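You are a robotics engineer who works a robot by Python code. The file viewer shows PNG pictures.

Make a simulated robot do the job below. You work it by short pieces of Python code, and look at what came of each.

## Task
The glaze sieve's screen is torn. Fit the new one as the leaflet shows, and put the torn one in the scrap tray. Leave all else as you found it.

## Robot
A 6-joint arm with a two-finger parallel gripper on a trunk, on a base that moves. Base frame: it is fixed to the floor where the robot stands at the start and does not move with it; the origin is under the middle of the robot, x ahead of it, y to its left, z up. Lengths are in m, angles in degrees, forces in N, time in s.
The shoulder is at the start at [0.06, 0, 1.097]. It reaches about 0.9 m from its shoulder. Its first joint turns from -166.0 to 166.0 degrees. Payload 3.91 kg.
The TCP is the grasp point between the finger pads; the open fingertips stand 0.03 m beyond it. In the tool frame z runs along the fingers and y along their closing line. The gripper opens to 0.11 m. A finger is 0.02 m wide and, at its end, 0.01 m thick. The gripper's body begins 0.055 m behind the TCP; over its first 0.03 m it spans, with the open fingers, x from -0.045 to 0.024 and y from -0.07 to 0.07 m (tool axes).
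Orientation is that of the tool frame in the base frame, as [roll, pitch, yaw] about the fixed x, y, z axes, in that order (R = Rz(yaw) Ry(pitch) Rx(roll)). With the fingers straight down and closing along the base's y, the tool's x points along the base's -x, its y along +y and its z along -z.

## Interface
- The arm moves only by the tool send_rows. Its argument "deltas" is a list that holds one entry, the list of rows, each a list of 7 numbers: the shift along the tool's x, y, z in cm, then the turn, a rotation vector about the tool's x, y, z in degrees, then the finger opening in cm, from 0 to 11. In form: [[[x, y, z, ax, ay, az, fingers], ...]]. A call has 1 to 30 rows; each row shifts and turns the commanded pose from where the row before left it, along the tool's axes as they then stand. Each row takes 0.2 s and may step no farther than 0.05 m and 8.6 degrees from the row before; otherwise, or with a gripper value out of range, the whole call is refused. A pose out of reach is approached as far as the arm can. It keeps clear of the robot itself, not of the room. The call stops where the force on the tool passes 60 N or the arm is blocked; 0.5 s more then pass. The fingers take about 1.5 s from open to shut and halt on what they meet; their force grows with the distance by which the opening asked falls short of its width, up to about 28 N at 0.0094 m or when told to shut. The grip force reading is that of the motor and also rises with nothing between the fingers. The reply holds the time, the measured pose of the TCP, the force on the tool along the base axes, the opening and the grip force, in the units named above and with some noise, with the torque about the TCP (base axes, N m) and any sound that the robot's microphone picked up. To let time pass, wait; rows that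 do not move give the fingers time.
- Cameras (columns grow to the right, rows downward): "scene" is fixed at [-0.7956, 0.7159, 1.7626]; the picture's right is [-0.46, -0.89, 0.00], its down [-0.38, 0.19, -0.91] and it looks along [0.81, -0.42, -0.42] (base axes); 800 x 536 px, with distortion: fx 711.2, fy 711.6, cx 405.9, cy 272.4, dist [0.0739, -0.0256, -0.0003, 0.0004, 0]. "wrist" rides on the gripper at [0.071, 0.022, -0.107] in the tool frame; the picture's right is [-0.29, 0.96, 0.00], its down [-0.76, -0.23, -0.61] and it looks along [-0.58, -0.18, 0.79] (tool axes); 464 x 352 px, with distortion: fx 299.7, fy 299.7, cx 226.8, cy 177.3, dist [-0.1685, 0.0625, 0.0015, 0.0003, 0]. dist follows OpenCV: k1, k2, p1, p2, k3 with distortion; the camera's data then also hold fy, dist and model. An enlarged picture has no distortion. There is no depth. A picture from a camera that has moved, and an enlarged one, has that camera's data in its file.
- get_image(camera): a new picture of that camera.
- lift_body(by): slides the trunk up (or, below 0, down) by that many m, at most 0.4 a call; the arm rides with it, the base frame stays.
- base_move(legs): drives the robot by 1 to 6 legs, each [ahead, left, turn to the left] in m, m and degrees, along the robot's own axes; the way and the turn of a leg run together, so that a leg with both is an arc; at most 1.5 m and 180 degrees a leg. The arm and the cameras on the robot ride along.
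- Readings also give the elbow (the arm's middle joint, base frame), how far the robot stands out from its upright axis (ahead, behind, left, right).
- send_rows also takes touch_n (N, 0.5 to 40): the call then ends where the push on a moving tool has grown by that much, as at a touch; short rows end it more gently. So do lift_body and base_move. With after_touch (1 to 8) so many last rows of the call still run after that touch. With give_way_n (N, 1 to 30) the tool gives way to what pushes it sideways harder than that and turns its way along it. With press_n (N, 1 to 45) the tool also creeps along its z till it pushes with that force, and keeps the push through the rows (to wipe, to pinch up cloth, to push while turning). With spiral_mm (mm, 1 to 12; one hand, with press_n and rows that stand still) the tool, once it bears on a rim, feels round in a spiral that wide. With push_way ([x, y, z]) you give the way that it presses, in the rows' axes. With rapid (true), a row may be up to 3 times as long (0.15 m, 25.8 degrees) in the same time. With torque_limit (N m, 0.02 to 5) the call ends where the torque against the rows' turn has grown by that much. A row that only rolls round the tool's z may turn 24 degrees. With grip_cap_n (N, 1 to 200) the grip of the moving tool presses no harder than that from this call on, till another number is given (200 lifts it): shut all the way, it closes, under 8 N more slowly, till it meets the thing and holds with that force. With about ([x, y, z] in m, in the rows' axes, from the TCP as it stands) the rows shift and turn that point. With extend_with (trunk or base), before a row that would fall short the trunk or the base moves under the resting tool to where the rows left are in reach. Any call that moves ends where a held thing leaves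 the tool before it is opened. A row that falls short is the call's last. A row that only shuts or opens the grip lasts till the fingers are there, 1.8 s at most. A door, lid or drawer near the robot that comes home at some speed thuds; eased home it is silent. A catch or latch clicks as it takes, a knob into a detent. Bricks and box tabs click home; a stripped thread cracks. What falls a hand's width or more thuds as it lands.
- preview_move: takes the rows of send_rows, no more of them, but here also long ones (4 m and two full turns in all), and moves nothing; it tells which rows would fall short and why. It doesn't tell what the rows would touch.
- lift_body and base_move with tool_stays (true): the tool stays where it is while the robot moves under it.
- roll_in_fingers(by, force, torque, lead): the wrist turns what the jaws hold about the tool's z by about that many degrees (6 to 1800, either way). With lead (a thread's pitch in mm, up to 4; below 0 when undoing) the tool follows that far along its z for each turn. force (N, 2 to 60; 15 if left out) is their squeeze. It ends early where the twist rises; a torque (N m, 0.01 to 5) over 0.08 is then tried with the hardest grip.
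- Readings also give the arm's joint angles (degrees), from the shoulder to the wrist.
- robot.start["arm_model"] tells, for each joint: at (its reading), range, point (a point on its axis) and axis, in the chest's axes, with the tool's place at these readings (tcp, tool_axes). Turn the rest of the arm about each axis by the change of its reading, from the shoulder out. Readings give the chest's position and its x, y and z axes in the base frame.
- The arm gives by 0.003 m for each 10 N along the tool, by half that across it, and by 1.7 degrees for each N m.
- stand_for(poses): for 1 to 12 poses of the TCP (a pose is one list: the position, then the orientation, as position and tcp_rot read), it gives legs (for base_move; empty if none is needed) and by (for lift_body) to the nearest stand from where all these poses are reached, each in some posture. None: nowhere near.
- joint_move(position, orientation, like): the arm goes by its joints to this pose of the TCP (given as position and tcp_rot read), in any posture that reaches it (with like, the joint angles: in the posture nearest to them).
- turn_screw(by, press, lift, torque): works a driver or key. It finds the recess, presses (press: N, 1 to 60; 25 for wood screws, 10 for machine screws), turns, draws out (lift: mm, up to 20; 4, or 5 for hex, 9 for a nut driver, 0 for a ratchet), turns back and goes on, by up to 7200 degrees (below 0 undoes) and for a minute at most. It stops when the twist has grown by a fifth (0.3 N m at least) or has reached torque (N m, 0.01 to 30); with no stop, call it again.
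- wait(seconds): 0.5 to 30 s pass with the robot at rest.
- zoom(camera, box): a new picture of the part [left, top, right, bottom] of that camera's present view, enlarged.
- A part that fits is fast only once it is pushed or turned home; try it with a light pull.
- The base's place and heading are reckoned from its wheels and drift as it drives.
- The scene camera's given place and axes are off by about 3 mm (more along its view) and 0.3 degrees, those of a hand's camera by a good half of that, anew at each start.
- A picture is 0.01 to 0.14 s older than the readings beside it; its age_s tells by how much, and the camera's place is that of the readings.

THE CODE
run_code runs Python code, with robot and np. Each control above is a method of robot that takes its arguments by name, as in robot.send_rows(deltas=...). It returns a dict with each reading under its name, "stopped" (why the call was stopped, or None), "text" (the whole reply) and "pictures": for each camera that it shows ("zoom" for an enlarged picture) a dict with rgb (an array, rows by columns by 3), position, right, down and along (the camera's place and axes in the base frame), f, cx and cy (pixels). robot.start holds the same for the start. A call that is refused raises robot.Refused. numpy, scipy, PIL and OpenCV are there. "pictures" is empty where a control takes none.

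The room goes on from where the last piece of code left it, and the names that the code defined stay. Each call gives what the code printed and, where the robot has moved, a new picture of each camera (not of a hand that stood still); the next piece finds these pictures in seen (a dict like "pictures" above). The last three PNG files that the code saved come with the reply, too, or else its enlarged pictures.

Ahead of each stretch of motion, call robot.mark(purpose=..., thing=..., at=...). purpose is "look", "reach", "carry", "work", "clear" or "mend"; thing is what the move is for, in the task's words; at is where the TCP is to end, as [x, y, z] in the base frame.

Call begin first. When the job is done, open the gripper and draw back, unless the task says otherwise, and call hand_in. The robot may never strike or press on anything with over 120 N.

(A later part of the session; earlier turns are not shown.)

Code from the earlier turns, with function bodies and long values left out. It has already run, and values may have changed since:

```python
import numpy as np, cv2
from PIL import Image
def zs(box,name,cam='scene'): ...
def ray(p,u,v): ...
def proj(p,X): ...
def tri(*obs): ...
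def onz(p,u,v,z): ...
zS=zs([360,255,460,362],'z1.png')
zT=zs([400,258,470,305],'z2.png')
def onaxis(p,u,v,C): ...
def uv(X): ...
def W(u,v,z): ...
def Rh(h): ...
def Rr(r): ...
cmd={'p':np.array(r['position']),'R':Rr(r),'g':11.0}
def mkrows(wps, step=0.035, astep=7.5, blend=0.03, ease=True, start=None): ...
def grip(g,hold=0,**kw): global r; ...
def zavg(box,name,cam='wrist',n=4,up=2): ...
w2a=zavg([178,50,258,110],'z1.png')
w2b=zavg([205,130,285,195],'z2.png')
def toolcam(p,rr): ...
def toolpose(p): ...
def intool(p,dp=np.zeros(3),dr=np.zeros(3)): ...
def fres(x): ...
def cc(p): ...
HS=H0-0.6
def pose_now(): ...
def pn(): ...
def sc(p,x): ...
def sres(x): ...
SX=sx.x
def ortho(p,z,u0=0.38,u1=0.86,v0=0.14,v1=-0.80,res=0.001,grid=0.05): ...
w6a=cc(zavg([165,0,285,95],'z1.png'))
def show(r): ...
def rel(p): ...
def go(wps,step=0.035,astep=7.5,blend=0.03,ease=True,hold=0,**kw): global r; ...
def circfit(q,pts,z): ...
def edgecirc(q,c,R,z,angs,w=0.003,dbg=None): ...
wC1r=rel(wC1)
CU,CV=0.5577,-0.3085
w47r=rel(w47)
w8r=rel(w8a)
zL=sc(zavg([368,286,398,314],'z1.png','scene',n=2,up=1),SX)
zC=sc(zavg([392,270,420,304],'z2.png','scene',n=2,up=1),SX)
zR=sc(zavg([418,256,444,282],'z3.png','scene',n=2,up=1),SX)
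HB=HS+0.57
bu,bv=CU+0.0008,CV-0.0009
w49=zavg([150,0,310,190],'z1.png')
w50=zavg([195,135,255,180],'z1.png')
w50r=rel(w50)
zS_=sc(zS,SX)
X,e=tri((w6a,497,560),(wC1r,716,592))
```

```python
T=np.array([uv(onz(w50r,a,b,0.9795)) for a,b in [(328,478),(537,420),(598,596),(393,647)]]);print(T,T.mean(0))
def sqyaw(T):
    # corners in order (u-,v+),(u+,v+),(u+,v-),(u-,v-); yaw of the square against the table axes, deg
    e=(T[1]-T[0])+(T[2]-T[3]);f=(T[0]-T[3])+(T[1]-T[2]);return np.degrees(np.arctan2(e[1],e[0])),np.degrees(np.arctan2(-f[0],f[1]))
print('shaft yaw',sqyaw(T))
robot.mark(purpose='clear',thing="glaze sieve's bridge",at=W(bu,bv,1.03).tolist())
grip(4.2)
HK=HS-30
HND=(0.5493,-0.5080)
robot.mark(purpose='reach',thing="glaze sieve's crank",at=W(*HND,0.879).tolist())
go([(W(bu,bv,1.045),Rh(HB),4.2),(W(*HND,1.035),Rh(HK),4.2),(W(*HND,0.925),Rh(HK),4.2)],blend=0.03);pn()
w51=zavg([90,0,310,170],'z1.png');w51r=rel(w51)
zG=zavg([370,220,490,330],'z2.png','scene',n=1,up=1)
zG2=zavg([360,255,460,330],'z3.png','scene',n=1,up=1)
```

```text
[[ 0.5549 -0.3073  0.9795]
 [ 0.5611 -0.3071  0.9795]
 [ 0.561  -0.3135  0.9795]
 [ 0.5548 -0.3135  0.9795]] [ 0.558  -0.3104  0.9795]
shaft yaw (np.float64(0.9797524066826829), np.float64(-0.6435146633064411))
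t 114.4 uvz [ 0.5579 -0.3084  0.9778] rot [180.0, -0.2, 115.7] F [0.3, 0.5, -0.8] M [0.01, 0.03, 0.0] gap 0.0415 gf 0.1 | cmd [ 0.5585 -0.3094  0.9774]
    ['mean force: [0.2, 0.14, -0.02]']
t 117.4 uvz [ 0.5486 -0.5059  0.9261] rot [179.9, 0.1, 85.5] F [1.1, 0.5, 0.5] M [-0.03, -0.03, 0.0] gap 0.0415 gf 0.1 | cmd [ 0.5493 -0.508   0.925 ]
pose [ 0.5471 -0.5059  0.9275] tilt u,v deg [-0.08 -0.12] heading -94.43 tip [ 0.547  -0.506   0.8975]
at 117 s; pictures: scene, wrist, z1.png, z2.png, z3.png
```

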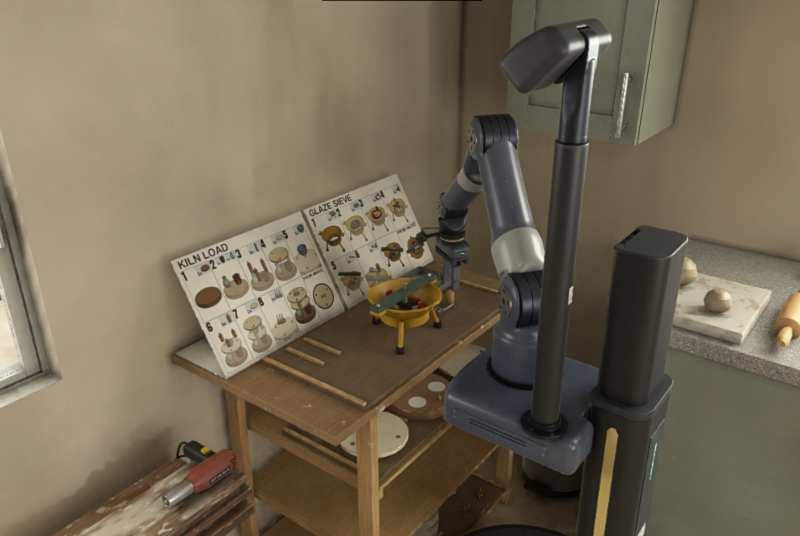

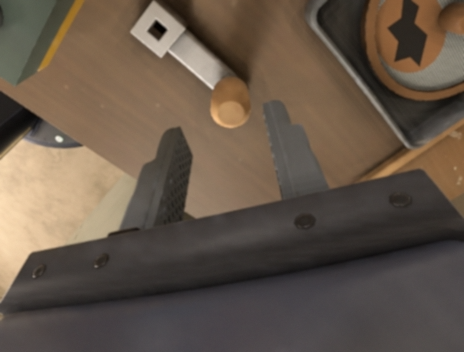

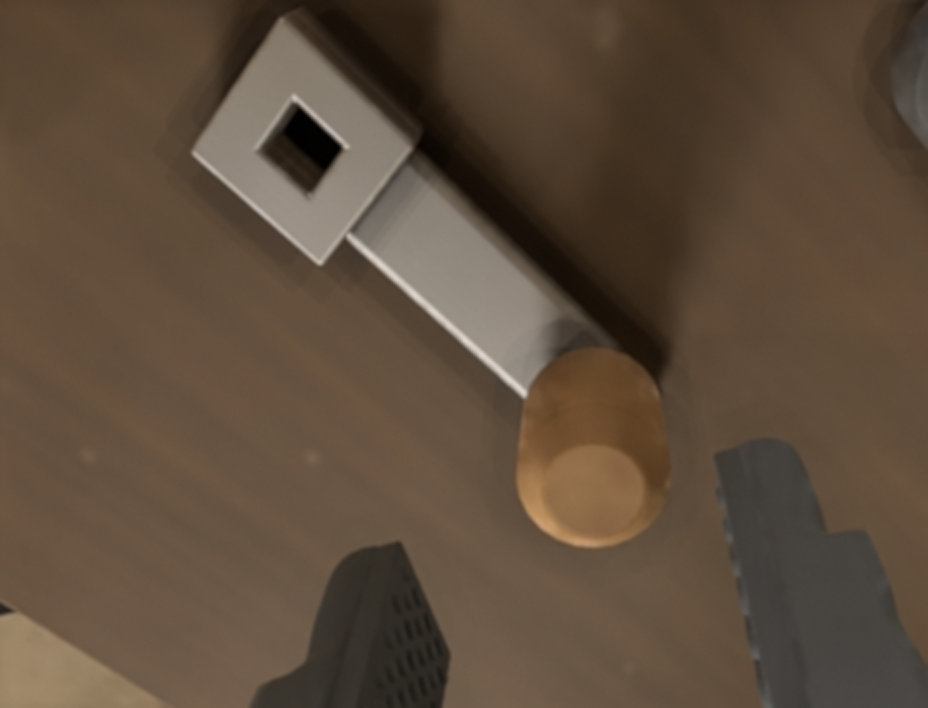

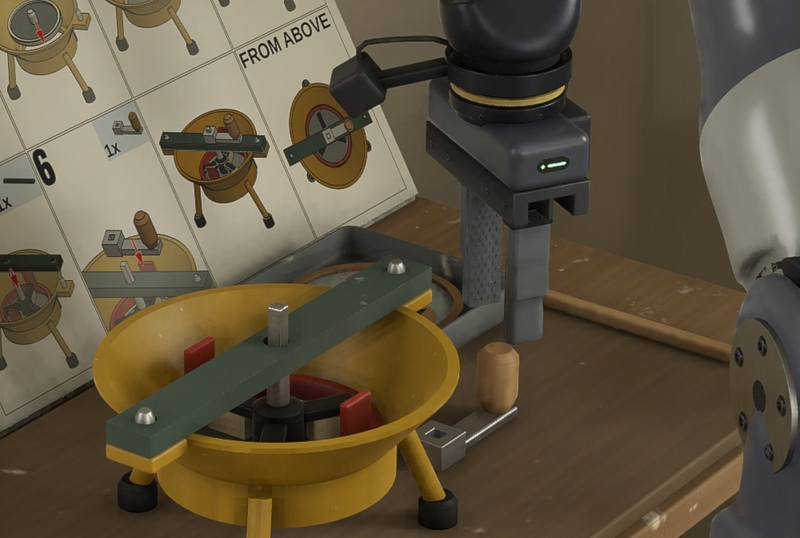

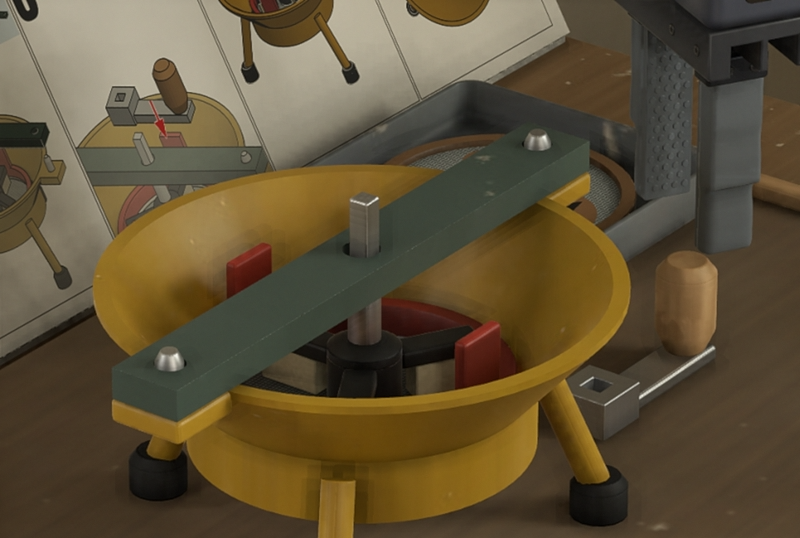

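```python
for z in (0.844,0.846,0.848):
    T=np.array([uv(onz(w51r,a,b,z)) for a,b in [(192,154),(282,15),(415,147),(320,267)]])
    print(z,T.mean(0),np.round([np.linalg.norm(T[i]-T[i-1]) for i in range(4)],4),sqyaw(T),'handle',uv(onz(w51r,594,490,z+0.0305)))
```

```text
0.844 [ 0.5527 -0.4494  0.844 ] [0.0235 0.0241 0.0241 0.0239] (np.float64(-0.9127417539315125), np.float64(-1.4473962472914457)) handle [ 0.5521 -0.5093  0.8745]
0.846 [ 0.5533 -0.4495  0.846 ] [0.0233 0.0239 0.0238 0.0237] (np.float64(-0.9127417539316915), np.float64(-1.4473962472915776)) handle [ 0.5527 -0.5086  0.8765]
0.848 [ 0.5538 -0.4495  0.848 ] [0.023  0.0236 0.0236 0.0234] (np.float64(-0.9127417539315407), np.float64(-1.4473962472917106)) handle [ 0.5534 -0.508   0.8785]
at 117 s; pictures: none, as the robot has not moved
```

```python
HND=(0.5520,-0.5088)
go([(W(*HND,0.900),Rh(HK),3.6),(W(*HND,0.877),Rh(HK),3.2)],step=0.016,blend=0.01);pn()
w52=zavg([80,0,310,190],'z1.png');w52r=rel(w52)
```

```text
t 119.0 uvz [ 0.5516 -0.5094  0.8766] rot [-179.9, 0.1, 85.4] F [1.0, 0.3, -0.4] M [0.01, 0.01, -0.02] gap 0.0323 gf 0.1 | cmd [ 0.552  -0.5088  0.877 ]
pose [ 0.551  -0.5089  0.8776] tilt u,v deg [-0.35 -0.16] heading -94.52 tip [ 0.5508 -0.509   0.8476]
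at 119 s; pictures: scene, wrist, z1.png
```

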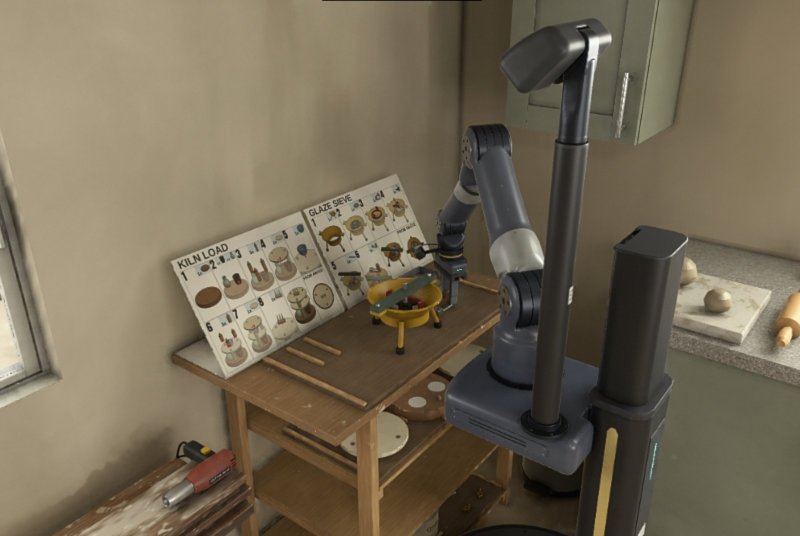

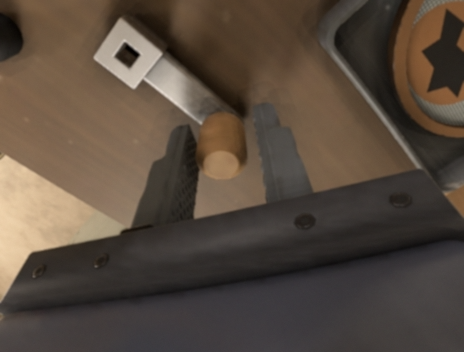

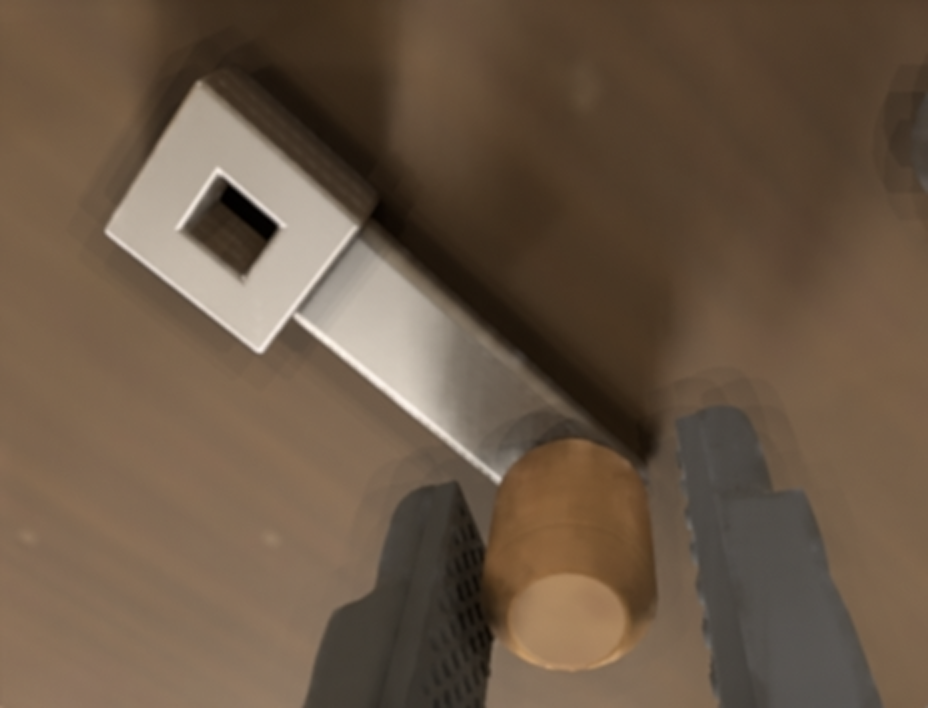

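```python
print('handle',uv(onz(w52r,568,619,0.8765)))
grip(0.0,hold=1);pn()
w53=zavg([80,0,310,190],'z1.png');w53r=rel(w53)
w54=zavg([80,10,180,95],'z2.png');w54r=rel(w54)
zK2=sc(zavg([428,282,464,316],'z3.png','scene',n=2,up=1),SX)
```

```text
handle [ 0.5507 -0.5074  0.8765]
t 119.8 uvz [ 0.5511 -0.5094  0.8763] rot [-179.9, 0.1, 85.4] F [0.6, 0.4, 0.3] M [0.07, -0.04, -0.01] gap 0.0229 gf 28.0 | cmd [ 0.552  -0.5088  0.877 ]
    ['mean force: [0.6, 0.48, 0.57]']
pose [ 0.5504 -0.5089  0.8774] tilt u,v deg [-0.33 -0.16] heading -94.52 tip [ 0.5503 -0.509   0.8474]
at 120 s; pictures: scene, wrist, z1.png, z2.png, z3.png
```

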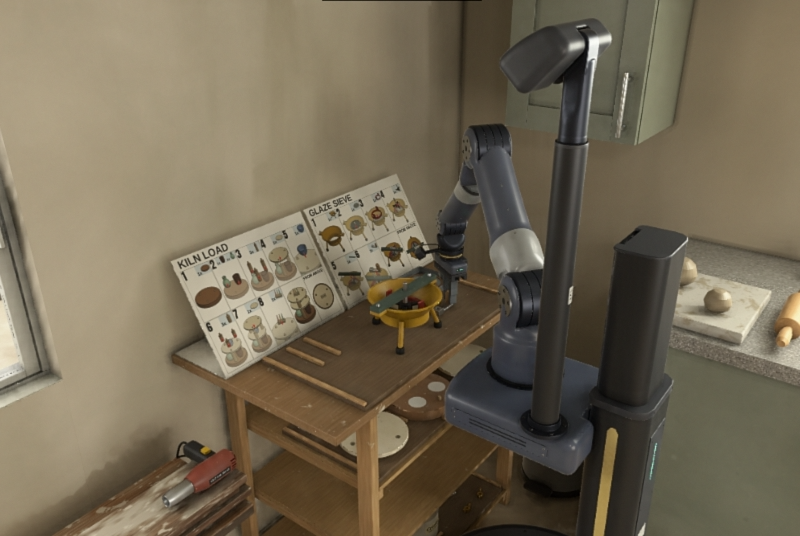

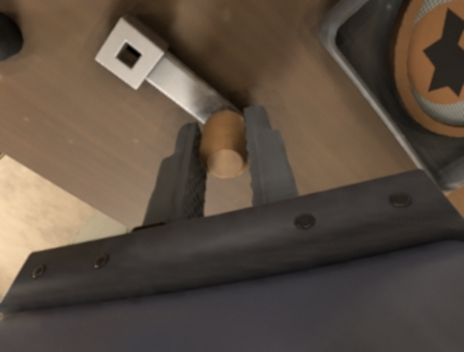

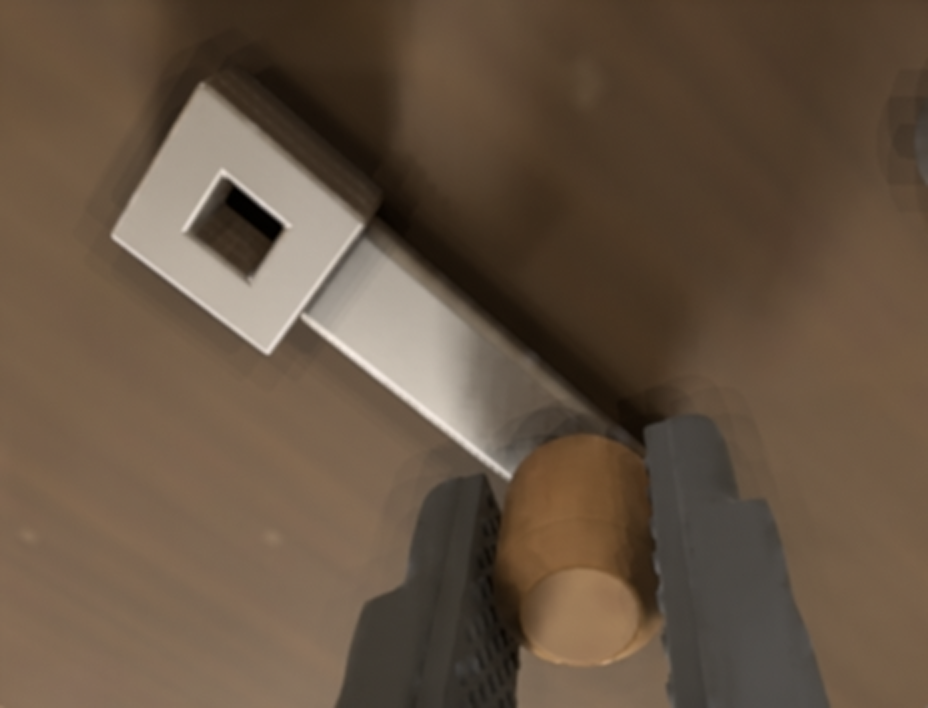

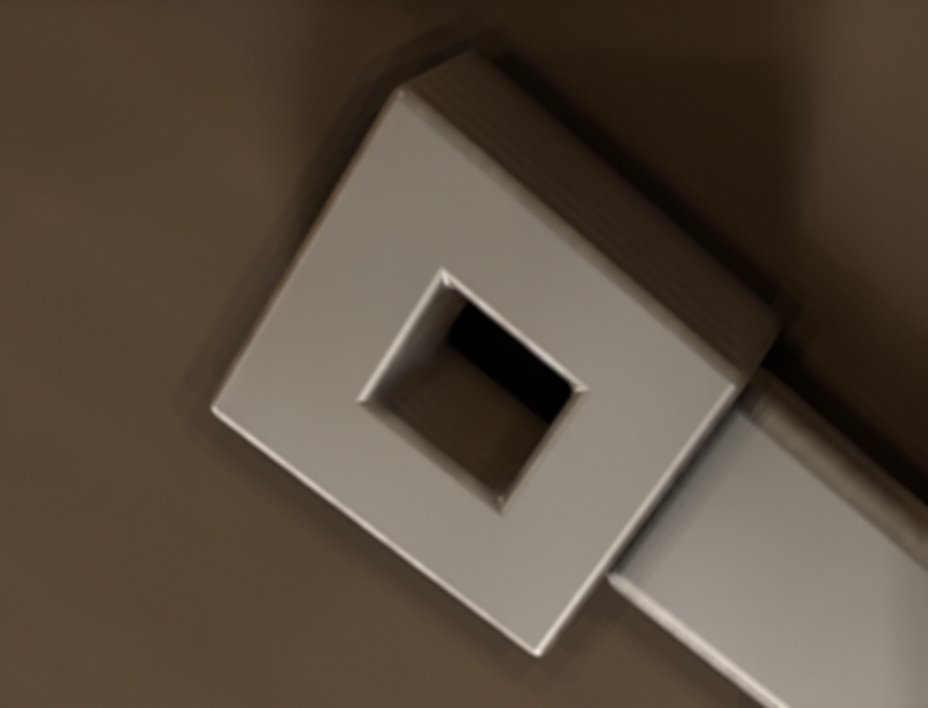

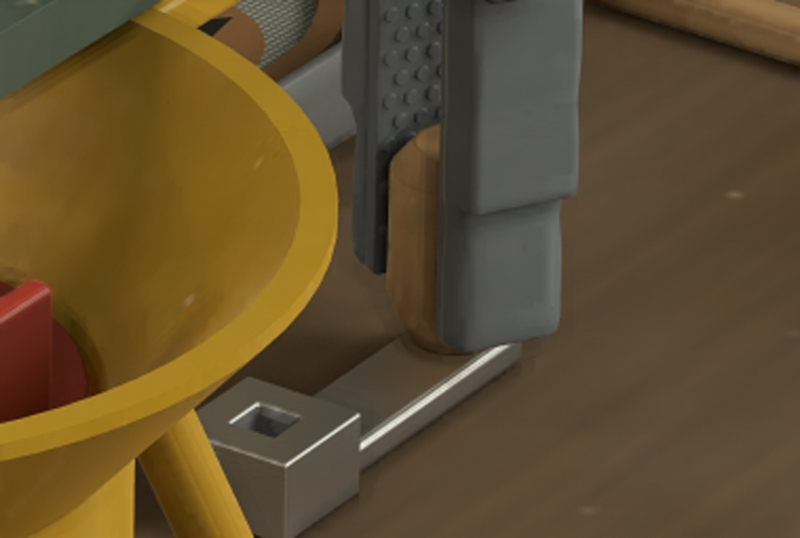

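```python
for z in (0.8455,0.847):
    T=np.array([uv(onz(w54r,a,b,z)) for a,b in [(209,409),(398,84),(742,386),(539,660)]]);Th=np.array([uv(onz(w54r,a,b,z)) for a,b in [(358,401),(443,268),(588,388),(501,512)]])
    print(z,T.mean(0),Th.mean(0),np.round([np.linalg.norm(T[i]-T[i-1]) for i in range(4)],4),np.round([np.linalg.norm(Th[i]-Th[i-1]) for i in range(4)],4),sqyaw(T),sqyaw(Th))
hub_w=W(*np.array([uv(onz(w54r,a,b,0.8465)) for a,b in [(358,401),(443,268),(588,388),(501,512)]]).mean(0))
hub_t=cmd['R'].T@(hub_w-cmd['p']);print('hub top in tool',hub_t)
yawK=np.mean(sqyaw(T));print('yaw',yawK)
HK2=HK+(0.0-yawK)
def tcp_for(u,v,ztop,h): return W(u,v,ztop)-Rh(h)@hub_t
SH=(0.5578,-0.3095)
hov=tcp_for(*SH,1.003,HK2);print(uv(hov),HK2)
robot.mark(purpose='carry',thing="glaze sieve's crank",at=tcp_for(*SH,0.975,HK2).tolist())
hu,hv,hz=uv(hov)
go([(W(HND[0],HND[1]-0.003,0.89),Rh(HK),0),(W(HND[0],HND[1]-0.018,0.93),Rh(HK),0),(W(HND[0],HND[1]-0.018,1.05),Rh(HK),0),(W(hu,hv,1.05),Rh(HK2),0),(hov,Rh(HK2),0)],blend=0.025,step=0.025);pn()
w55=zavg([80,10,180,95],'z1.png');w55r=rel(w55)
w56=zavg([0,0,310,230],'z2.png');w56r=rel(w56)
zK3=sc(zavg([392,262,432,292],'z3.png','scene',n=2,up=1),SX)
```

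```text
0.8455 [ 0.5512 -0.4488  0.8455] [ 0.5512 -0.4487  0.8455] [0.0237 0.0238 0.024  0.0235] [0.0101 0.0103 0.0101 0.0102] (np.float64(0.341016745953397), np.float64(-0.22631177770933156)) (np.float64(0.0017729553591509081), np.float64(0.3786914549230517))
0.847 [ 0.5518 -0.4489  0.847 ] [ 0.5518 -0.4488  0.847 ] [0.0235 0.0235 0.0237 0.0233] [0.01   0.0102 0.01   0.0101] (np.float64(0.34101674595344517), np.float64(-0.22631177770928176)) (np.float64(0.0017729553591102737), np.float64(0.3786914549220016))
hub top in tool [ 0.0515 -0.0309  0.0305]
yaw 0.0573524841220817
[ 0.5581 -0.3696  1.0335] -94.75735248412207
t 123.5 uvz [ 0.5581 -0.3687  1.0337] rot [180.0, 0.0, 85.3] F [0.6, -0.4, -1.1] M [-0.03, 0.01, 0.01] gap 0.0229 gf 27.6 | cmd [ 0.5581 -0.3696  1.0335]
pose [ 0.5579 -0.3681  1.0341] tilt u,v deg [-0.03 -0.02] heading -94.38 tip [ 0.5579 -0.3682  1.0041]
at 123 s; pictures: scene, wrist, z1.png, z2.png, z3.png
```

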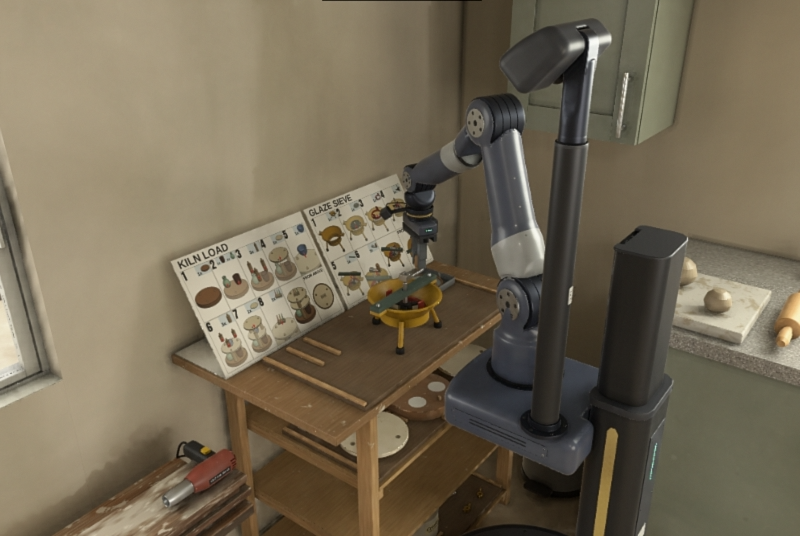

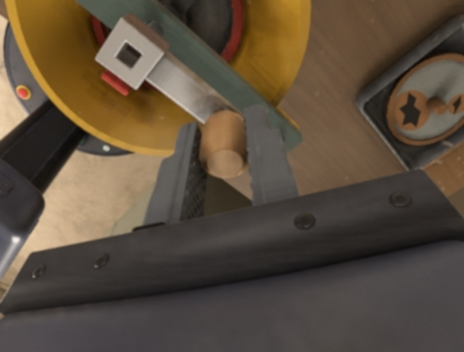

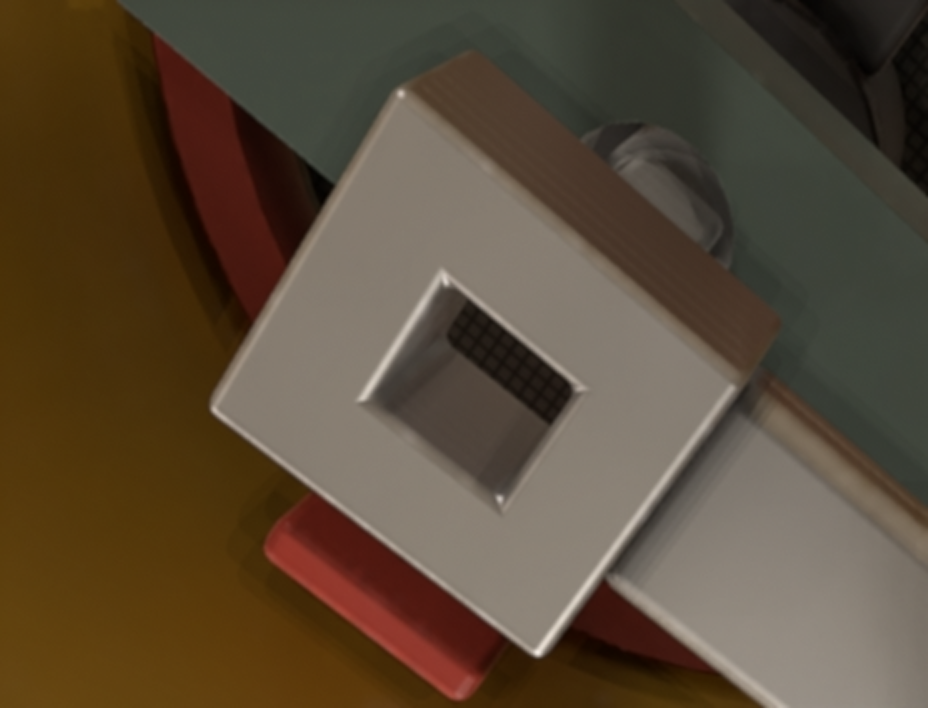

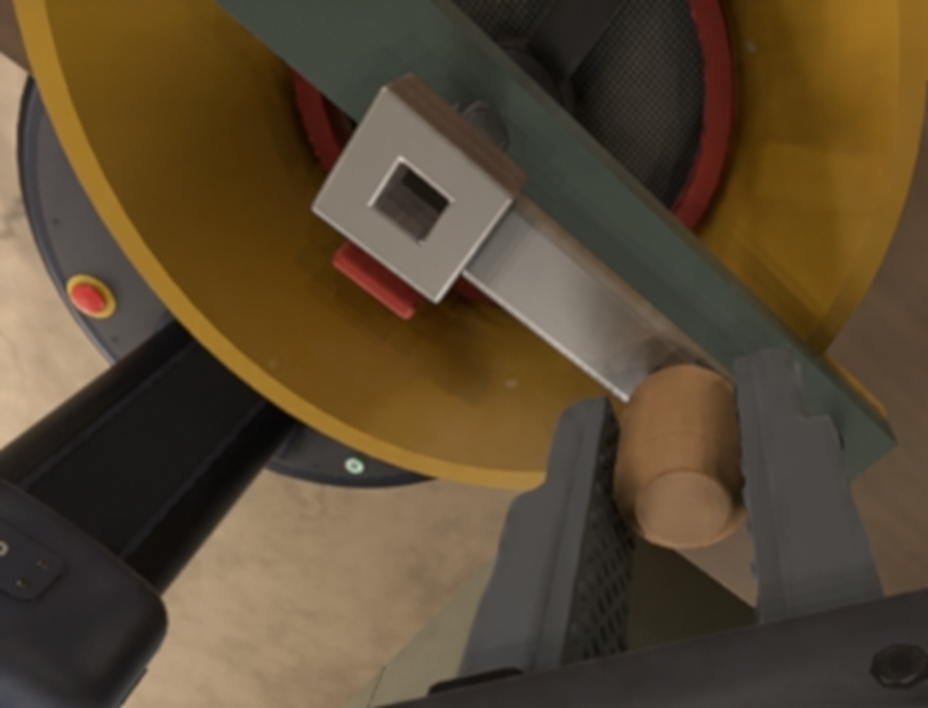

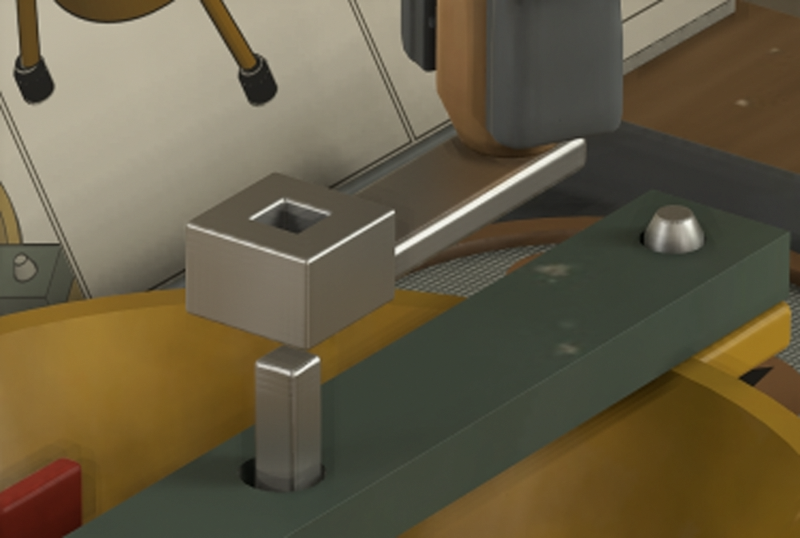

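```python
for z in (0.9565,0.958,0.9595):
    print(z,'bridge hole',circfit(w55r,[(580,138),(640,122),(690,143),(722,185),(733,225),(728,268)],z))
    E=[uv(onz(w56r,a,b,z)) for a,b in [(216,0),(350,116),(428,0),(700,245),(895,443)]];print('   edges',np.round(E,4)[:,:2].tolist())
    print('   rim',edgecirc(w56r,(0.558,-0.309),0.096,z-0.0125,np.r_[160:250:2,-70:-20:2],w=0.004))
Th=np.array([uv(onz(w55r,a,b,1.003)) for a,b in [(358,401),(443,268),(588,388),(501,512)]]);print('hub hole',Th.mean(0),sqyaw(Th))
Hh=onz(zK3,290,216,1.003);Pp=onz(zK3,288.5,361,0.9795);o,d=ray(zK3,288.5,361);lat=np.cross(d,[0,0,1]);lat/=np.linalg.norm(lat);print(uv(Hh),uv(Pp),(Pp-Hh)@lat*1000)
X0=onz(zK3,306,262,1.003);print('hub height',1.003-onaxis(zK3,306,348,X0)[2])
print('square base corner',uv(onz(w55r,712,250,0.957)),uv(onz(w55r,622,163,0.957)))
print('hub edge ratio',(306-186)/(396-186),'shaft',(294-256)/(321-256))
```

```text
0.9565 bridge hole (array([ 0.5592, -0.3095]), np.float64(0.007034410614854689), np.float64(5.310185680102494e-05))
   edges [[0.546, -0.2597], [0.5452, -0.2881], [0.5732, -0.2895], [0.5747, -0.3588], [0.572, -0.4314]]
   rim (array([ 0.5594, -0.3088,  0.0962]), 52, 0.13)
0.958 bridge hole (array([ 0.5597, -0.3095]), np.float64(0.006977372576408311), np.float64(5.267128403229834e-05))
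   edges [[0.5465, -0.2602], [0.5458, -0.2884], [0.5735, -0.2897], [0.575, -0.3585], [0.5723, -0.4305]]
   rim (array([ 0.5599, -0.3089,  0.0955]), 51, 0.09)
0.9595 bridge hole (array([ 0.5601, -0.3096]), np.float64(0.006920334538029897), np.float64(5.2240711278114804e-05))
   edges [[0.5471, -0.2607], [0.5463, -0.2886], [0.5739, -0.29], [0.5753, -0.3581], [0.5727, -0.4296]]
   rim (array([ 0.5602, -0.3091,  0.0947]), 51, 0.09)
hub hole [ 0.5578 -0.3095  1.003 ] (np.float64(-0.05557952876299244), np.float64(0.32133897080049795))
[ 0.5583 -0.3107  1.003 ] [ 0.5562 -0.3075  0.9795] -0.25455531150218846
hub height 0.014910173958875172
square base corner [ 0.5613 -0.3146  0.957 ] [ 0.5617 -0.306   0.957 ]
hub edge ratio 0.5714285714285714 shaft 0.5846153846153846
at 123 s; pictures: none, as the robot has not moved
```

```python
ku,kv=hu+0.0007,hv-0.0006
go([(W(ku,kv,1.030),Rh(HK2),0),(W(ku,kv,0.999),Rh(HK2),0)],step=0.003,ease=False,blend=0.001,touch_n=4);pn()
w57=zavg([80,10,180,95],'z1.png');w57r=rel(w57)
zK4=sc(zavg([392,262,432,292],'z3.png','scene',n=2,up=1),SX)
```

```text
t 126.4 uvz [ 0.5595 -0.3699  1.0036] rot [180.0, 0.0, 85.3] F [0.3, 0.1, -0.5] M [0.01, 0.0, -0.01] gap 0.0229 gf 28.4 | cmd [ 0.5588 -0.3702  1.0041]
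    ["stopped in row 12: the force on the tool changed by as much as was asked; the commanded pose now lies on the row's line, as far along as the tool got"]
pose [ 0.5589 -0.3689  1.0046] tilt u,v deg [-0.06 -0.03] heading -94.46 tip [ 0.5588 -0.3689  0.9746]
at 126 s; pictures: scene, wrist, z1.png, z3.png
```

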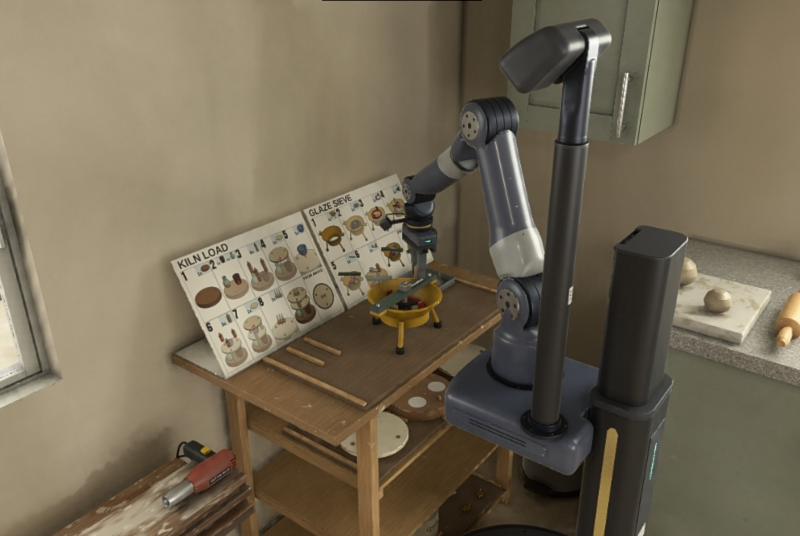

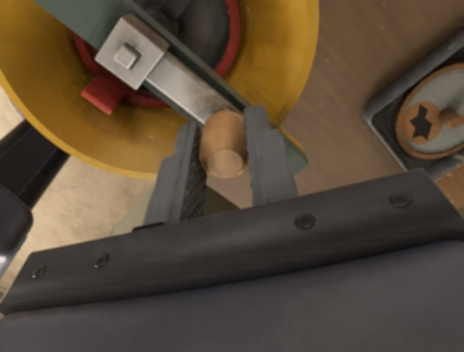

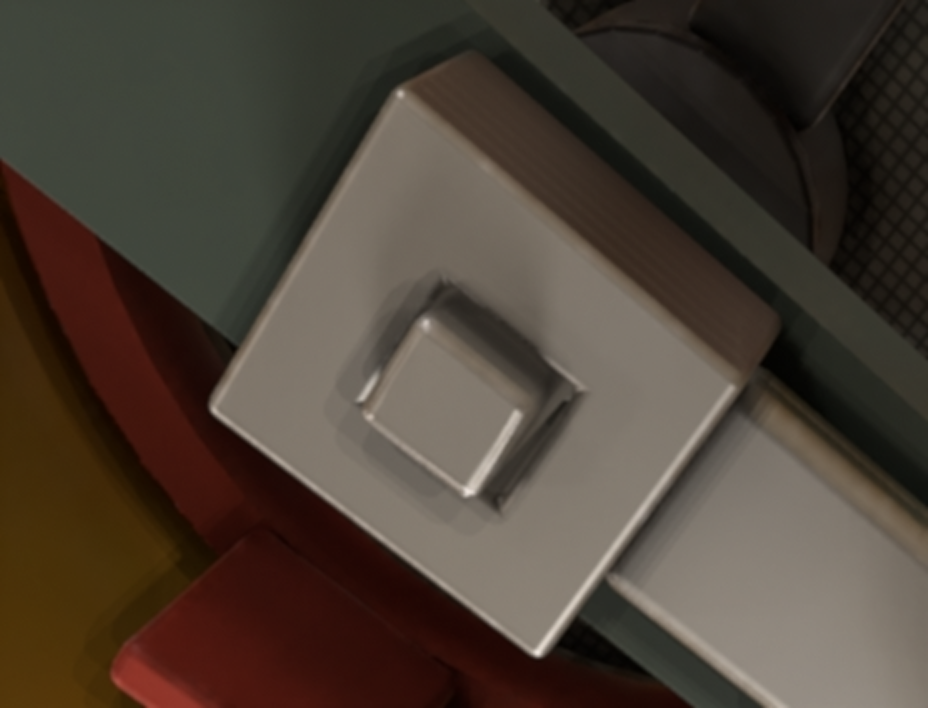

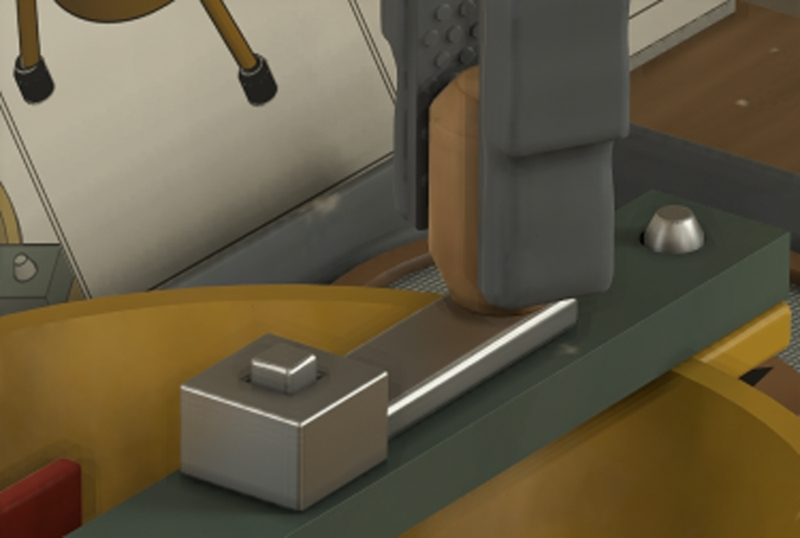

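```python
end=W(0.50,-0.40,1.17)
robot.mark(purpose='clear',thing="glaze sieve's crank",at=end.tolist())
grip(4.0)
go([(W(ku,kv,1.08),Rh(HK2),6.5),(end,Rh(HK2),11.0)],blend=0.03);pn()
zE=zs([360,255,460,362],'z1.png')
d=np.abs(zE['rgb'].astype(int)-zS['rgb'].astype(int)).sum(2);Image.fromarray(np.clip(d*2,0,255).astype(np.uint8)).save('z2.png')
wE=zavg([180,0,464,200],'z3.png')
```

```text
t 126.9 uvz [ 0.5608 -0.3684  1.0032] rot [180.0, 0.0, 85.3] F [-0.5, -0.9, -0.5] M [0.01, 0.01, -0.05] gap 0.0399 gf 0.0 | cmd [ 0.5588 -0.3702  1.0041]
    ['mean force: [-0.28, -0.17, 0.02]']
t 129.1 uvz [ 0.5005 -0.3983  1.1712] rot [180.0, 0.3, 85.4] F [-0.3, 0.7, -0.4] M [0.0, -0.03, 0.01] gap 0.1099 gf 0.0 | cmd [ 0.5  -0.4   1.17]
pose [ 0.4981 -0.3975  1.1713] tilt u,v deg [-0.16 -0.2 ] heading -94.52 tip [ 0.498  -0.3976  1.1413]
at 129 s; pictures: scene, wrist, z1.png, z2.png, z3.png
```

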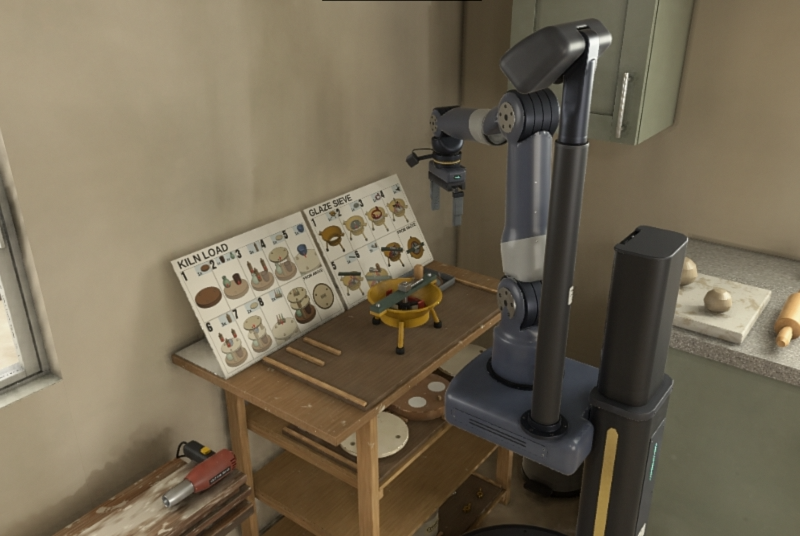

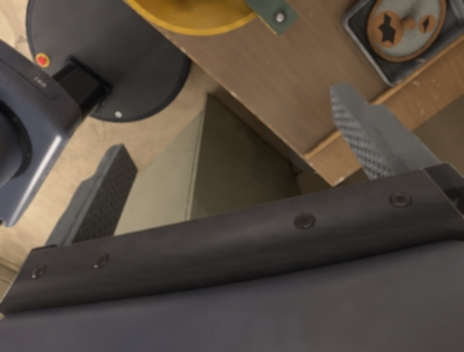

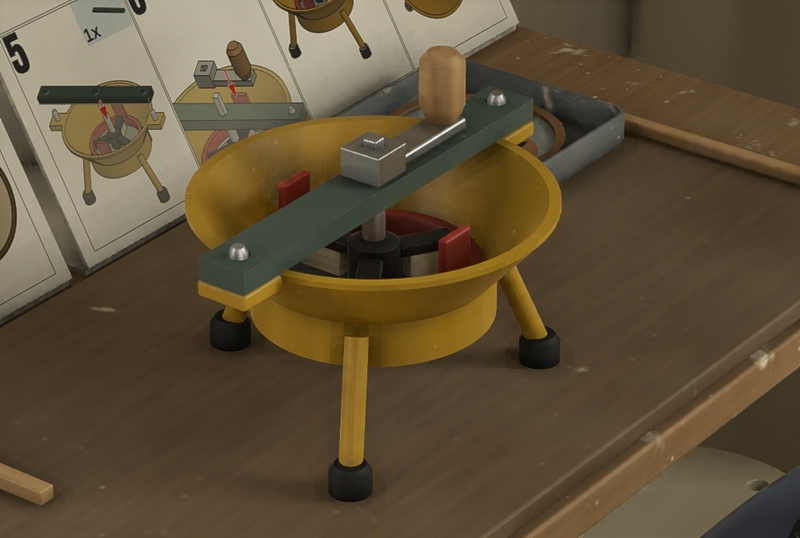

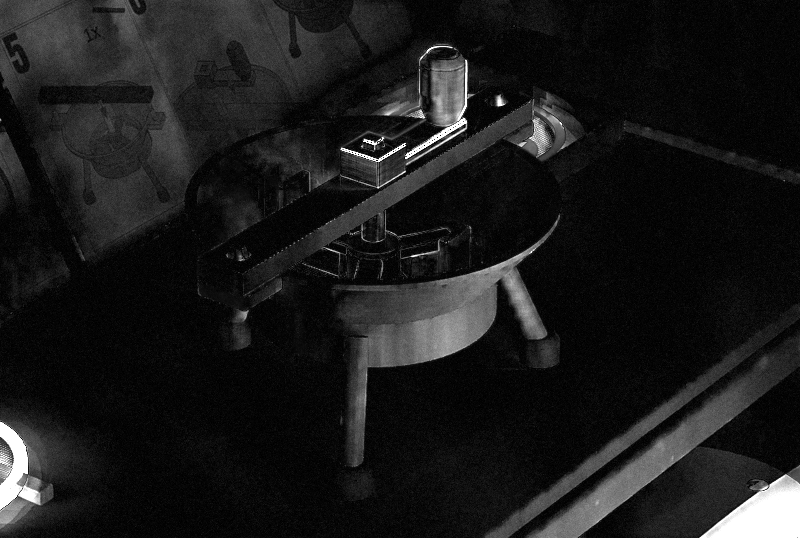

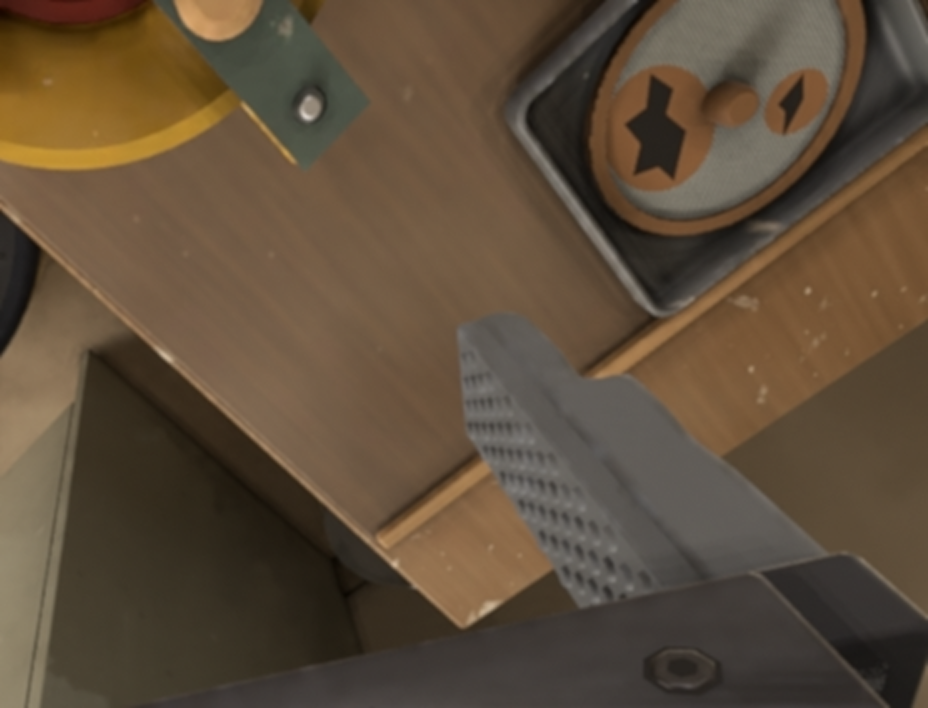

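```python
zT2=zs([400,258,470,305],None)
Image.fromarray(np.hstack([zT['rgb'][180:538,0:400],zT2['rgb'][180:538,0:400]])).save('z1.png')
zs([380,272,432,316],'z2.png')
zs([160,160,520,480],'z3.png')
```

```text
Traceback (most recent call last):
  File "code80", line 2, in <module>
    zT2=zs([400,258,470,305],None)
  File "code2", line 3, in zs
    r=robot.zoom(camera=cam,box=box); p=r['pictures']['zoom']; Image.fromarray(p['rgb']).save(name); return p
                                                               ~~~~~~~~~~~~~~~~~~~~~~~~~~~~~~^^^^^^
ValueError: unknown file extension:
at 129 s; pictures: 512_zoom.png
```

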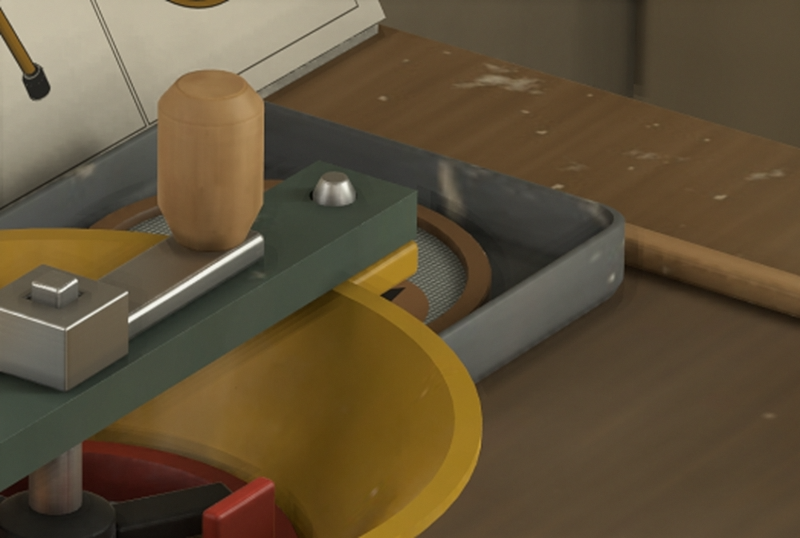

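```python
zT2=zs([400,258,470,305],'z0.png')
Image.fromarray(np.hstack([zT['rgb'][140:538,0:440],zT2['rgb'][140:538,0:440]])).save('z1.png')
zs([380,272,432,316],'z2.png')
zs([160,160,520,480],'z3.png')
```

```text
at 129 s; pictures: z1.png, z2.png, z3.png
```

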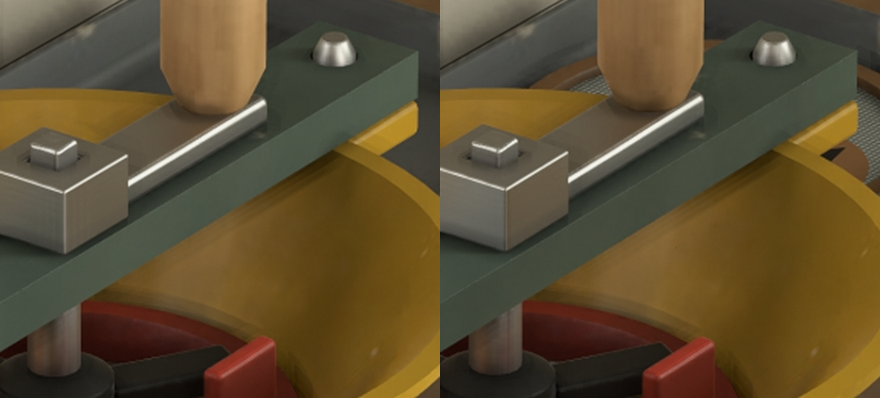

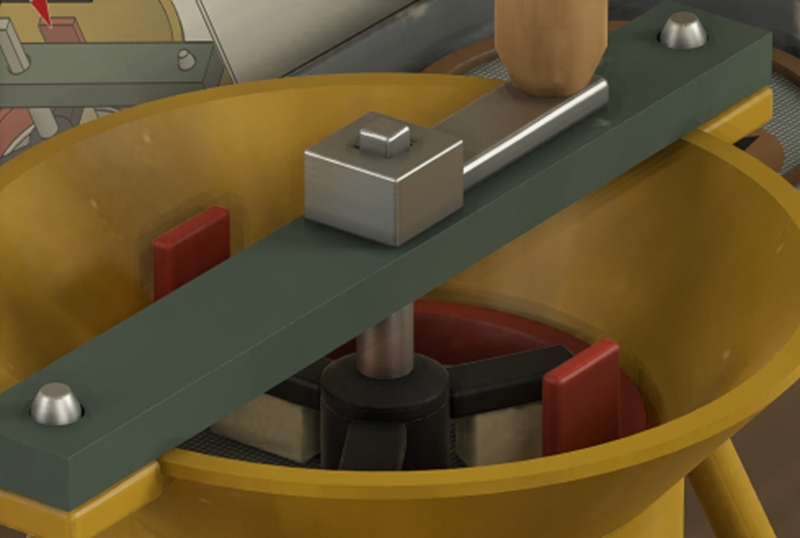

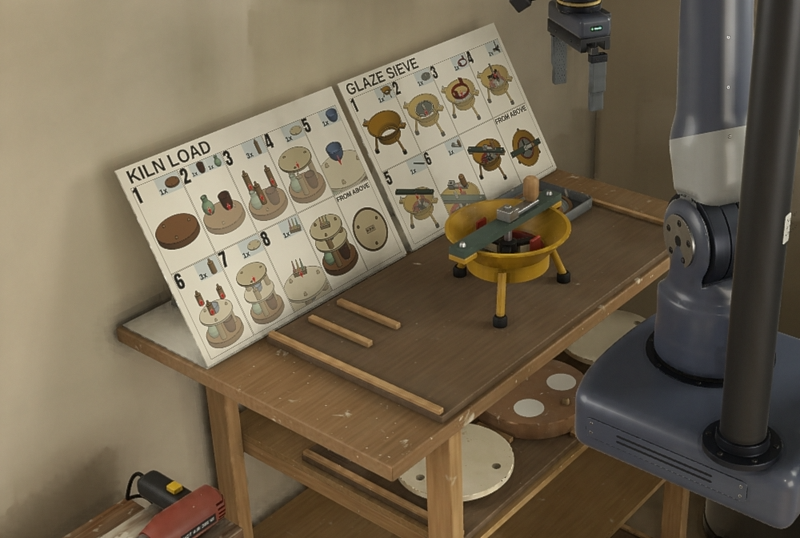

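Request:
hand_in()

```text
Handed in.
```

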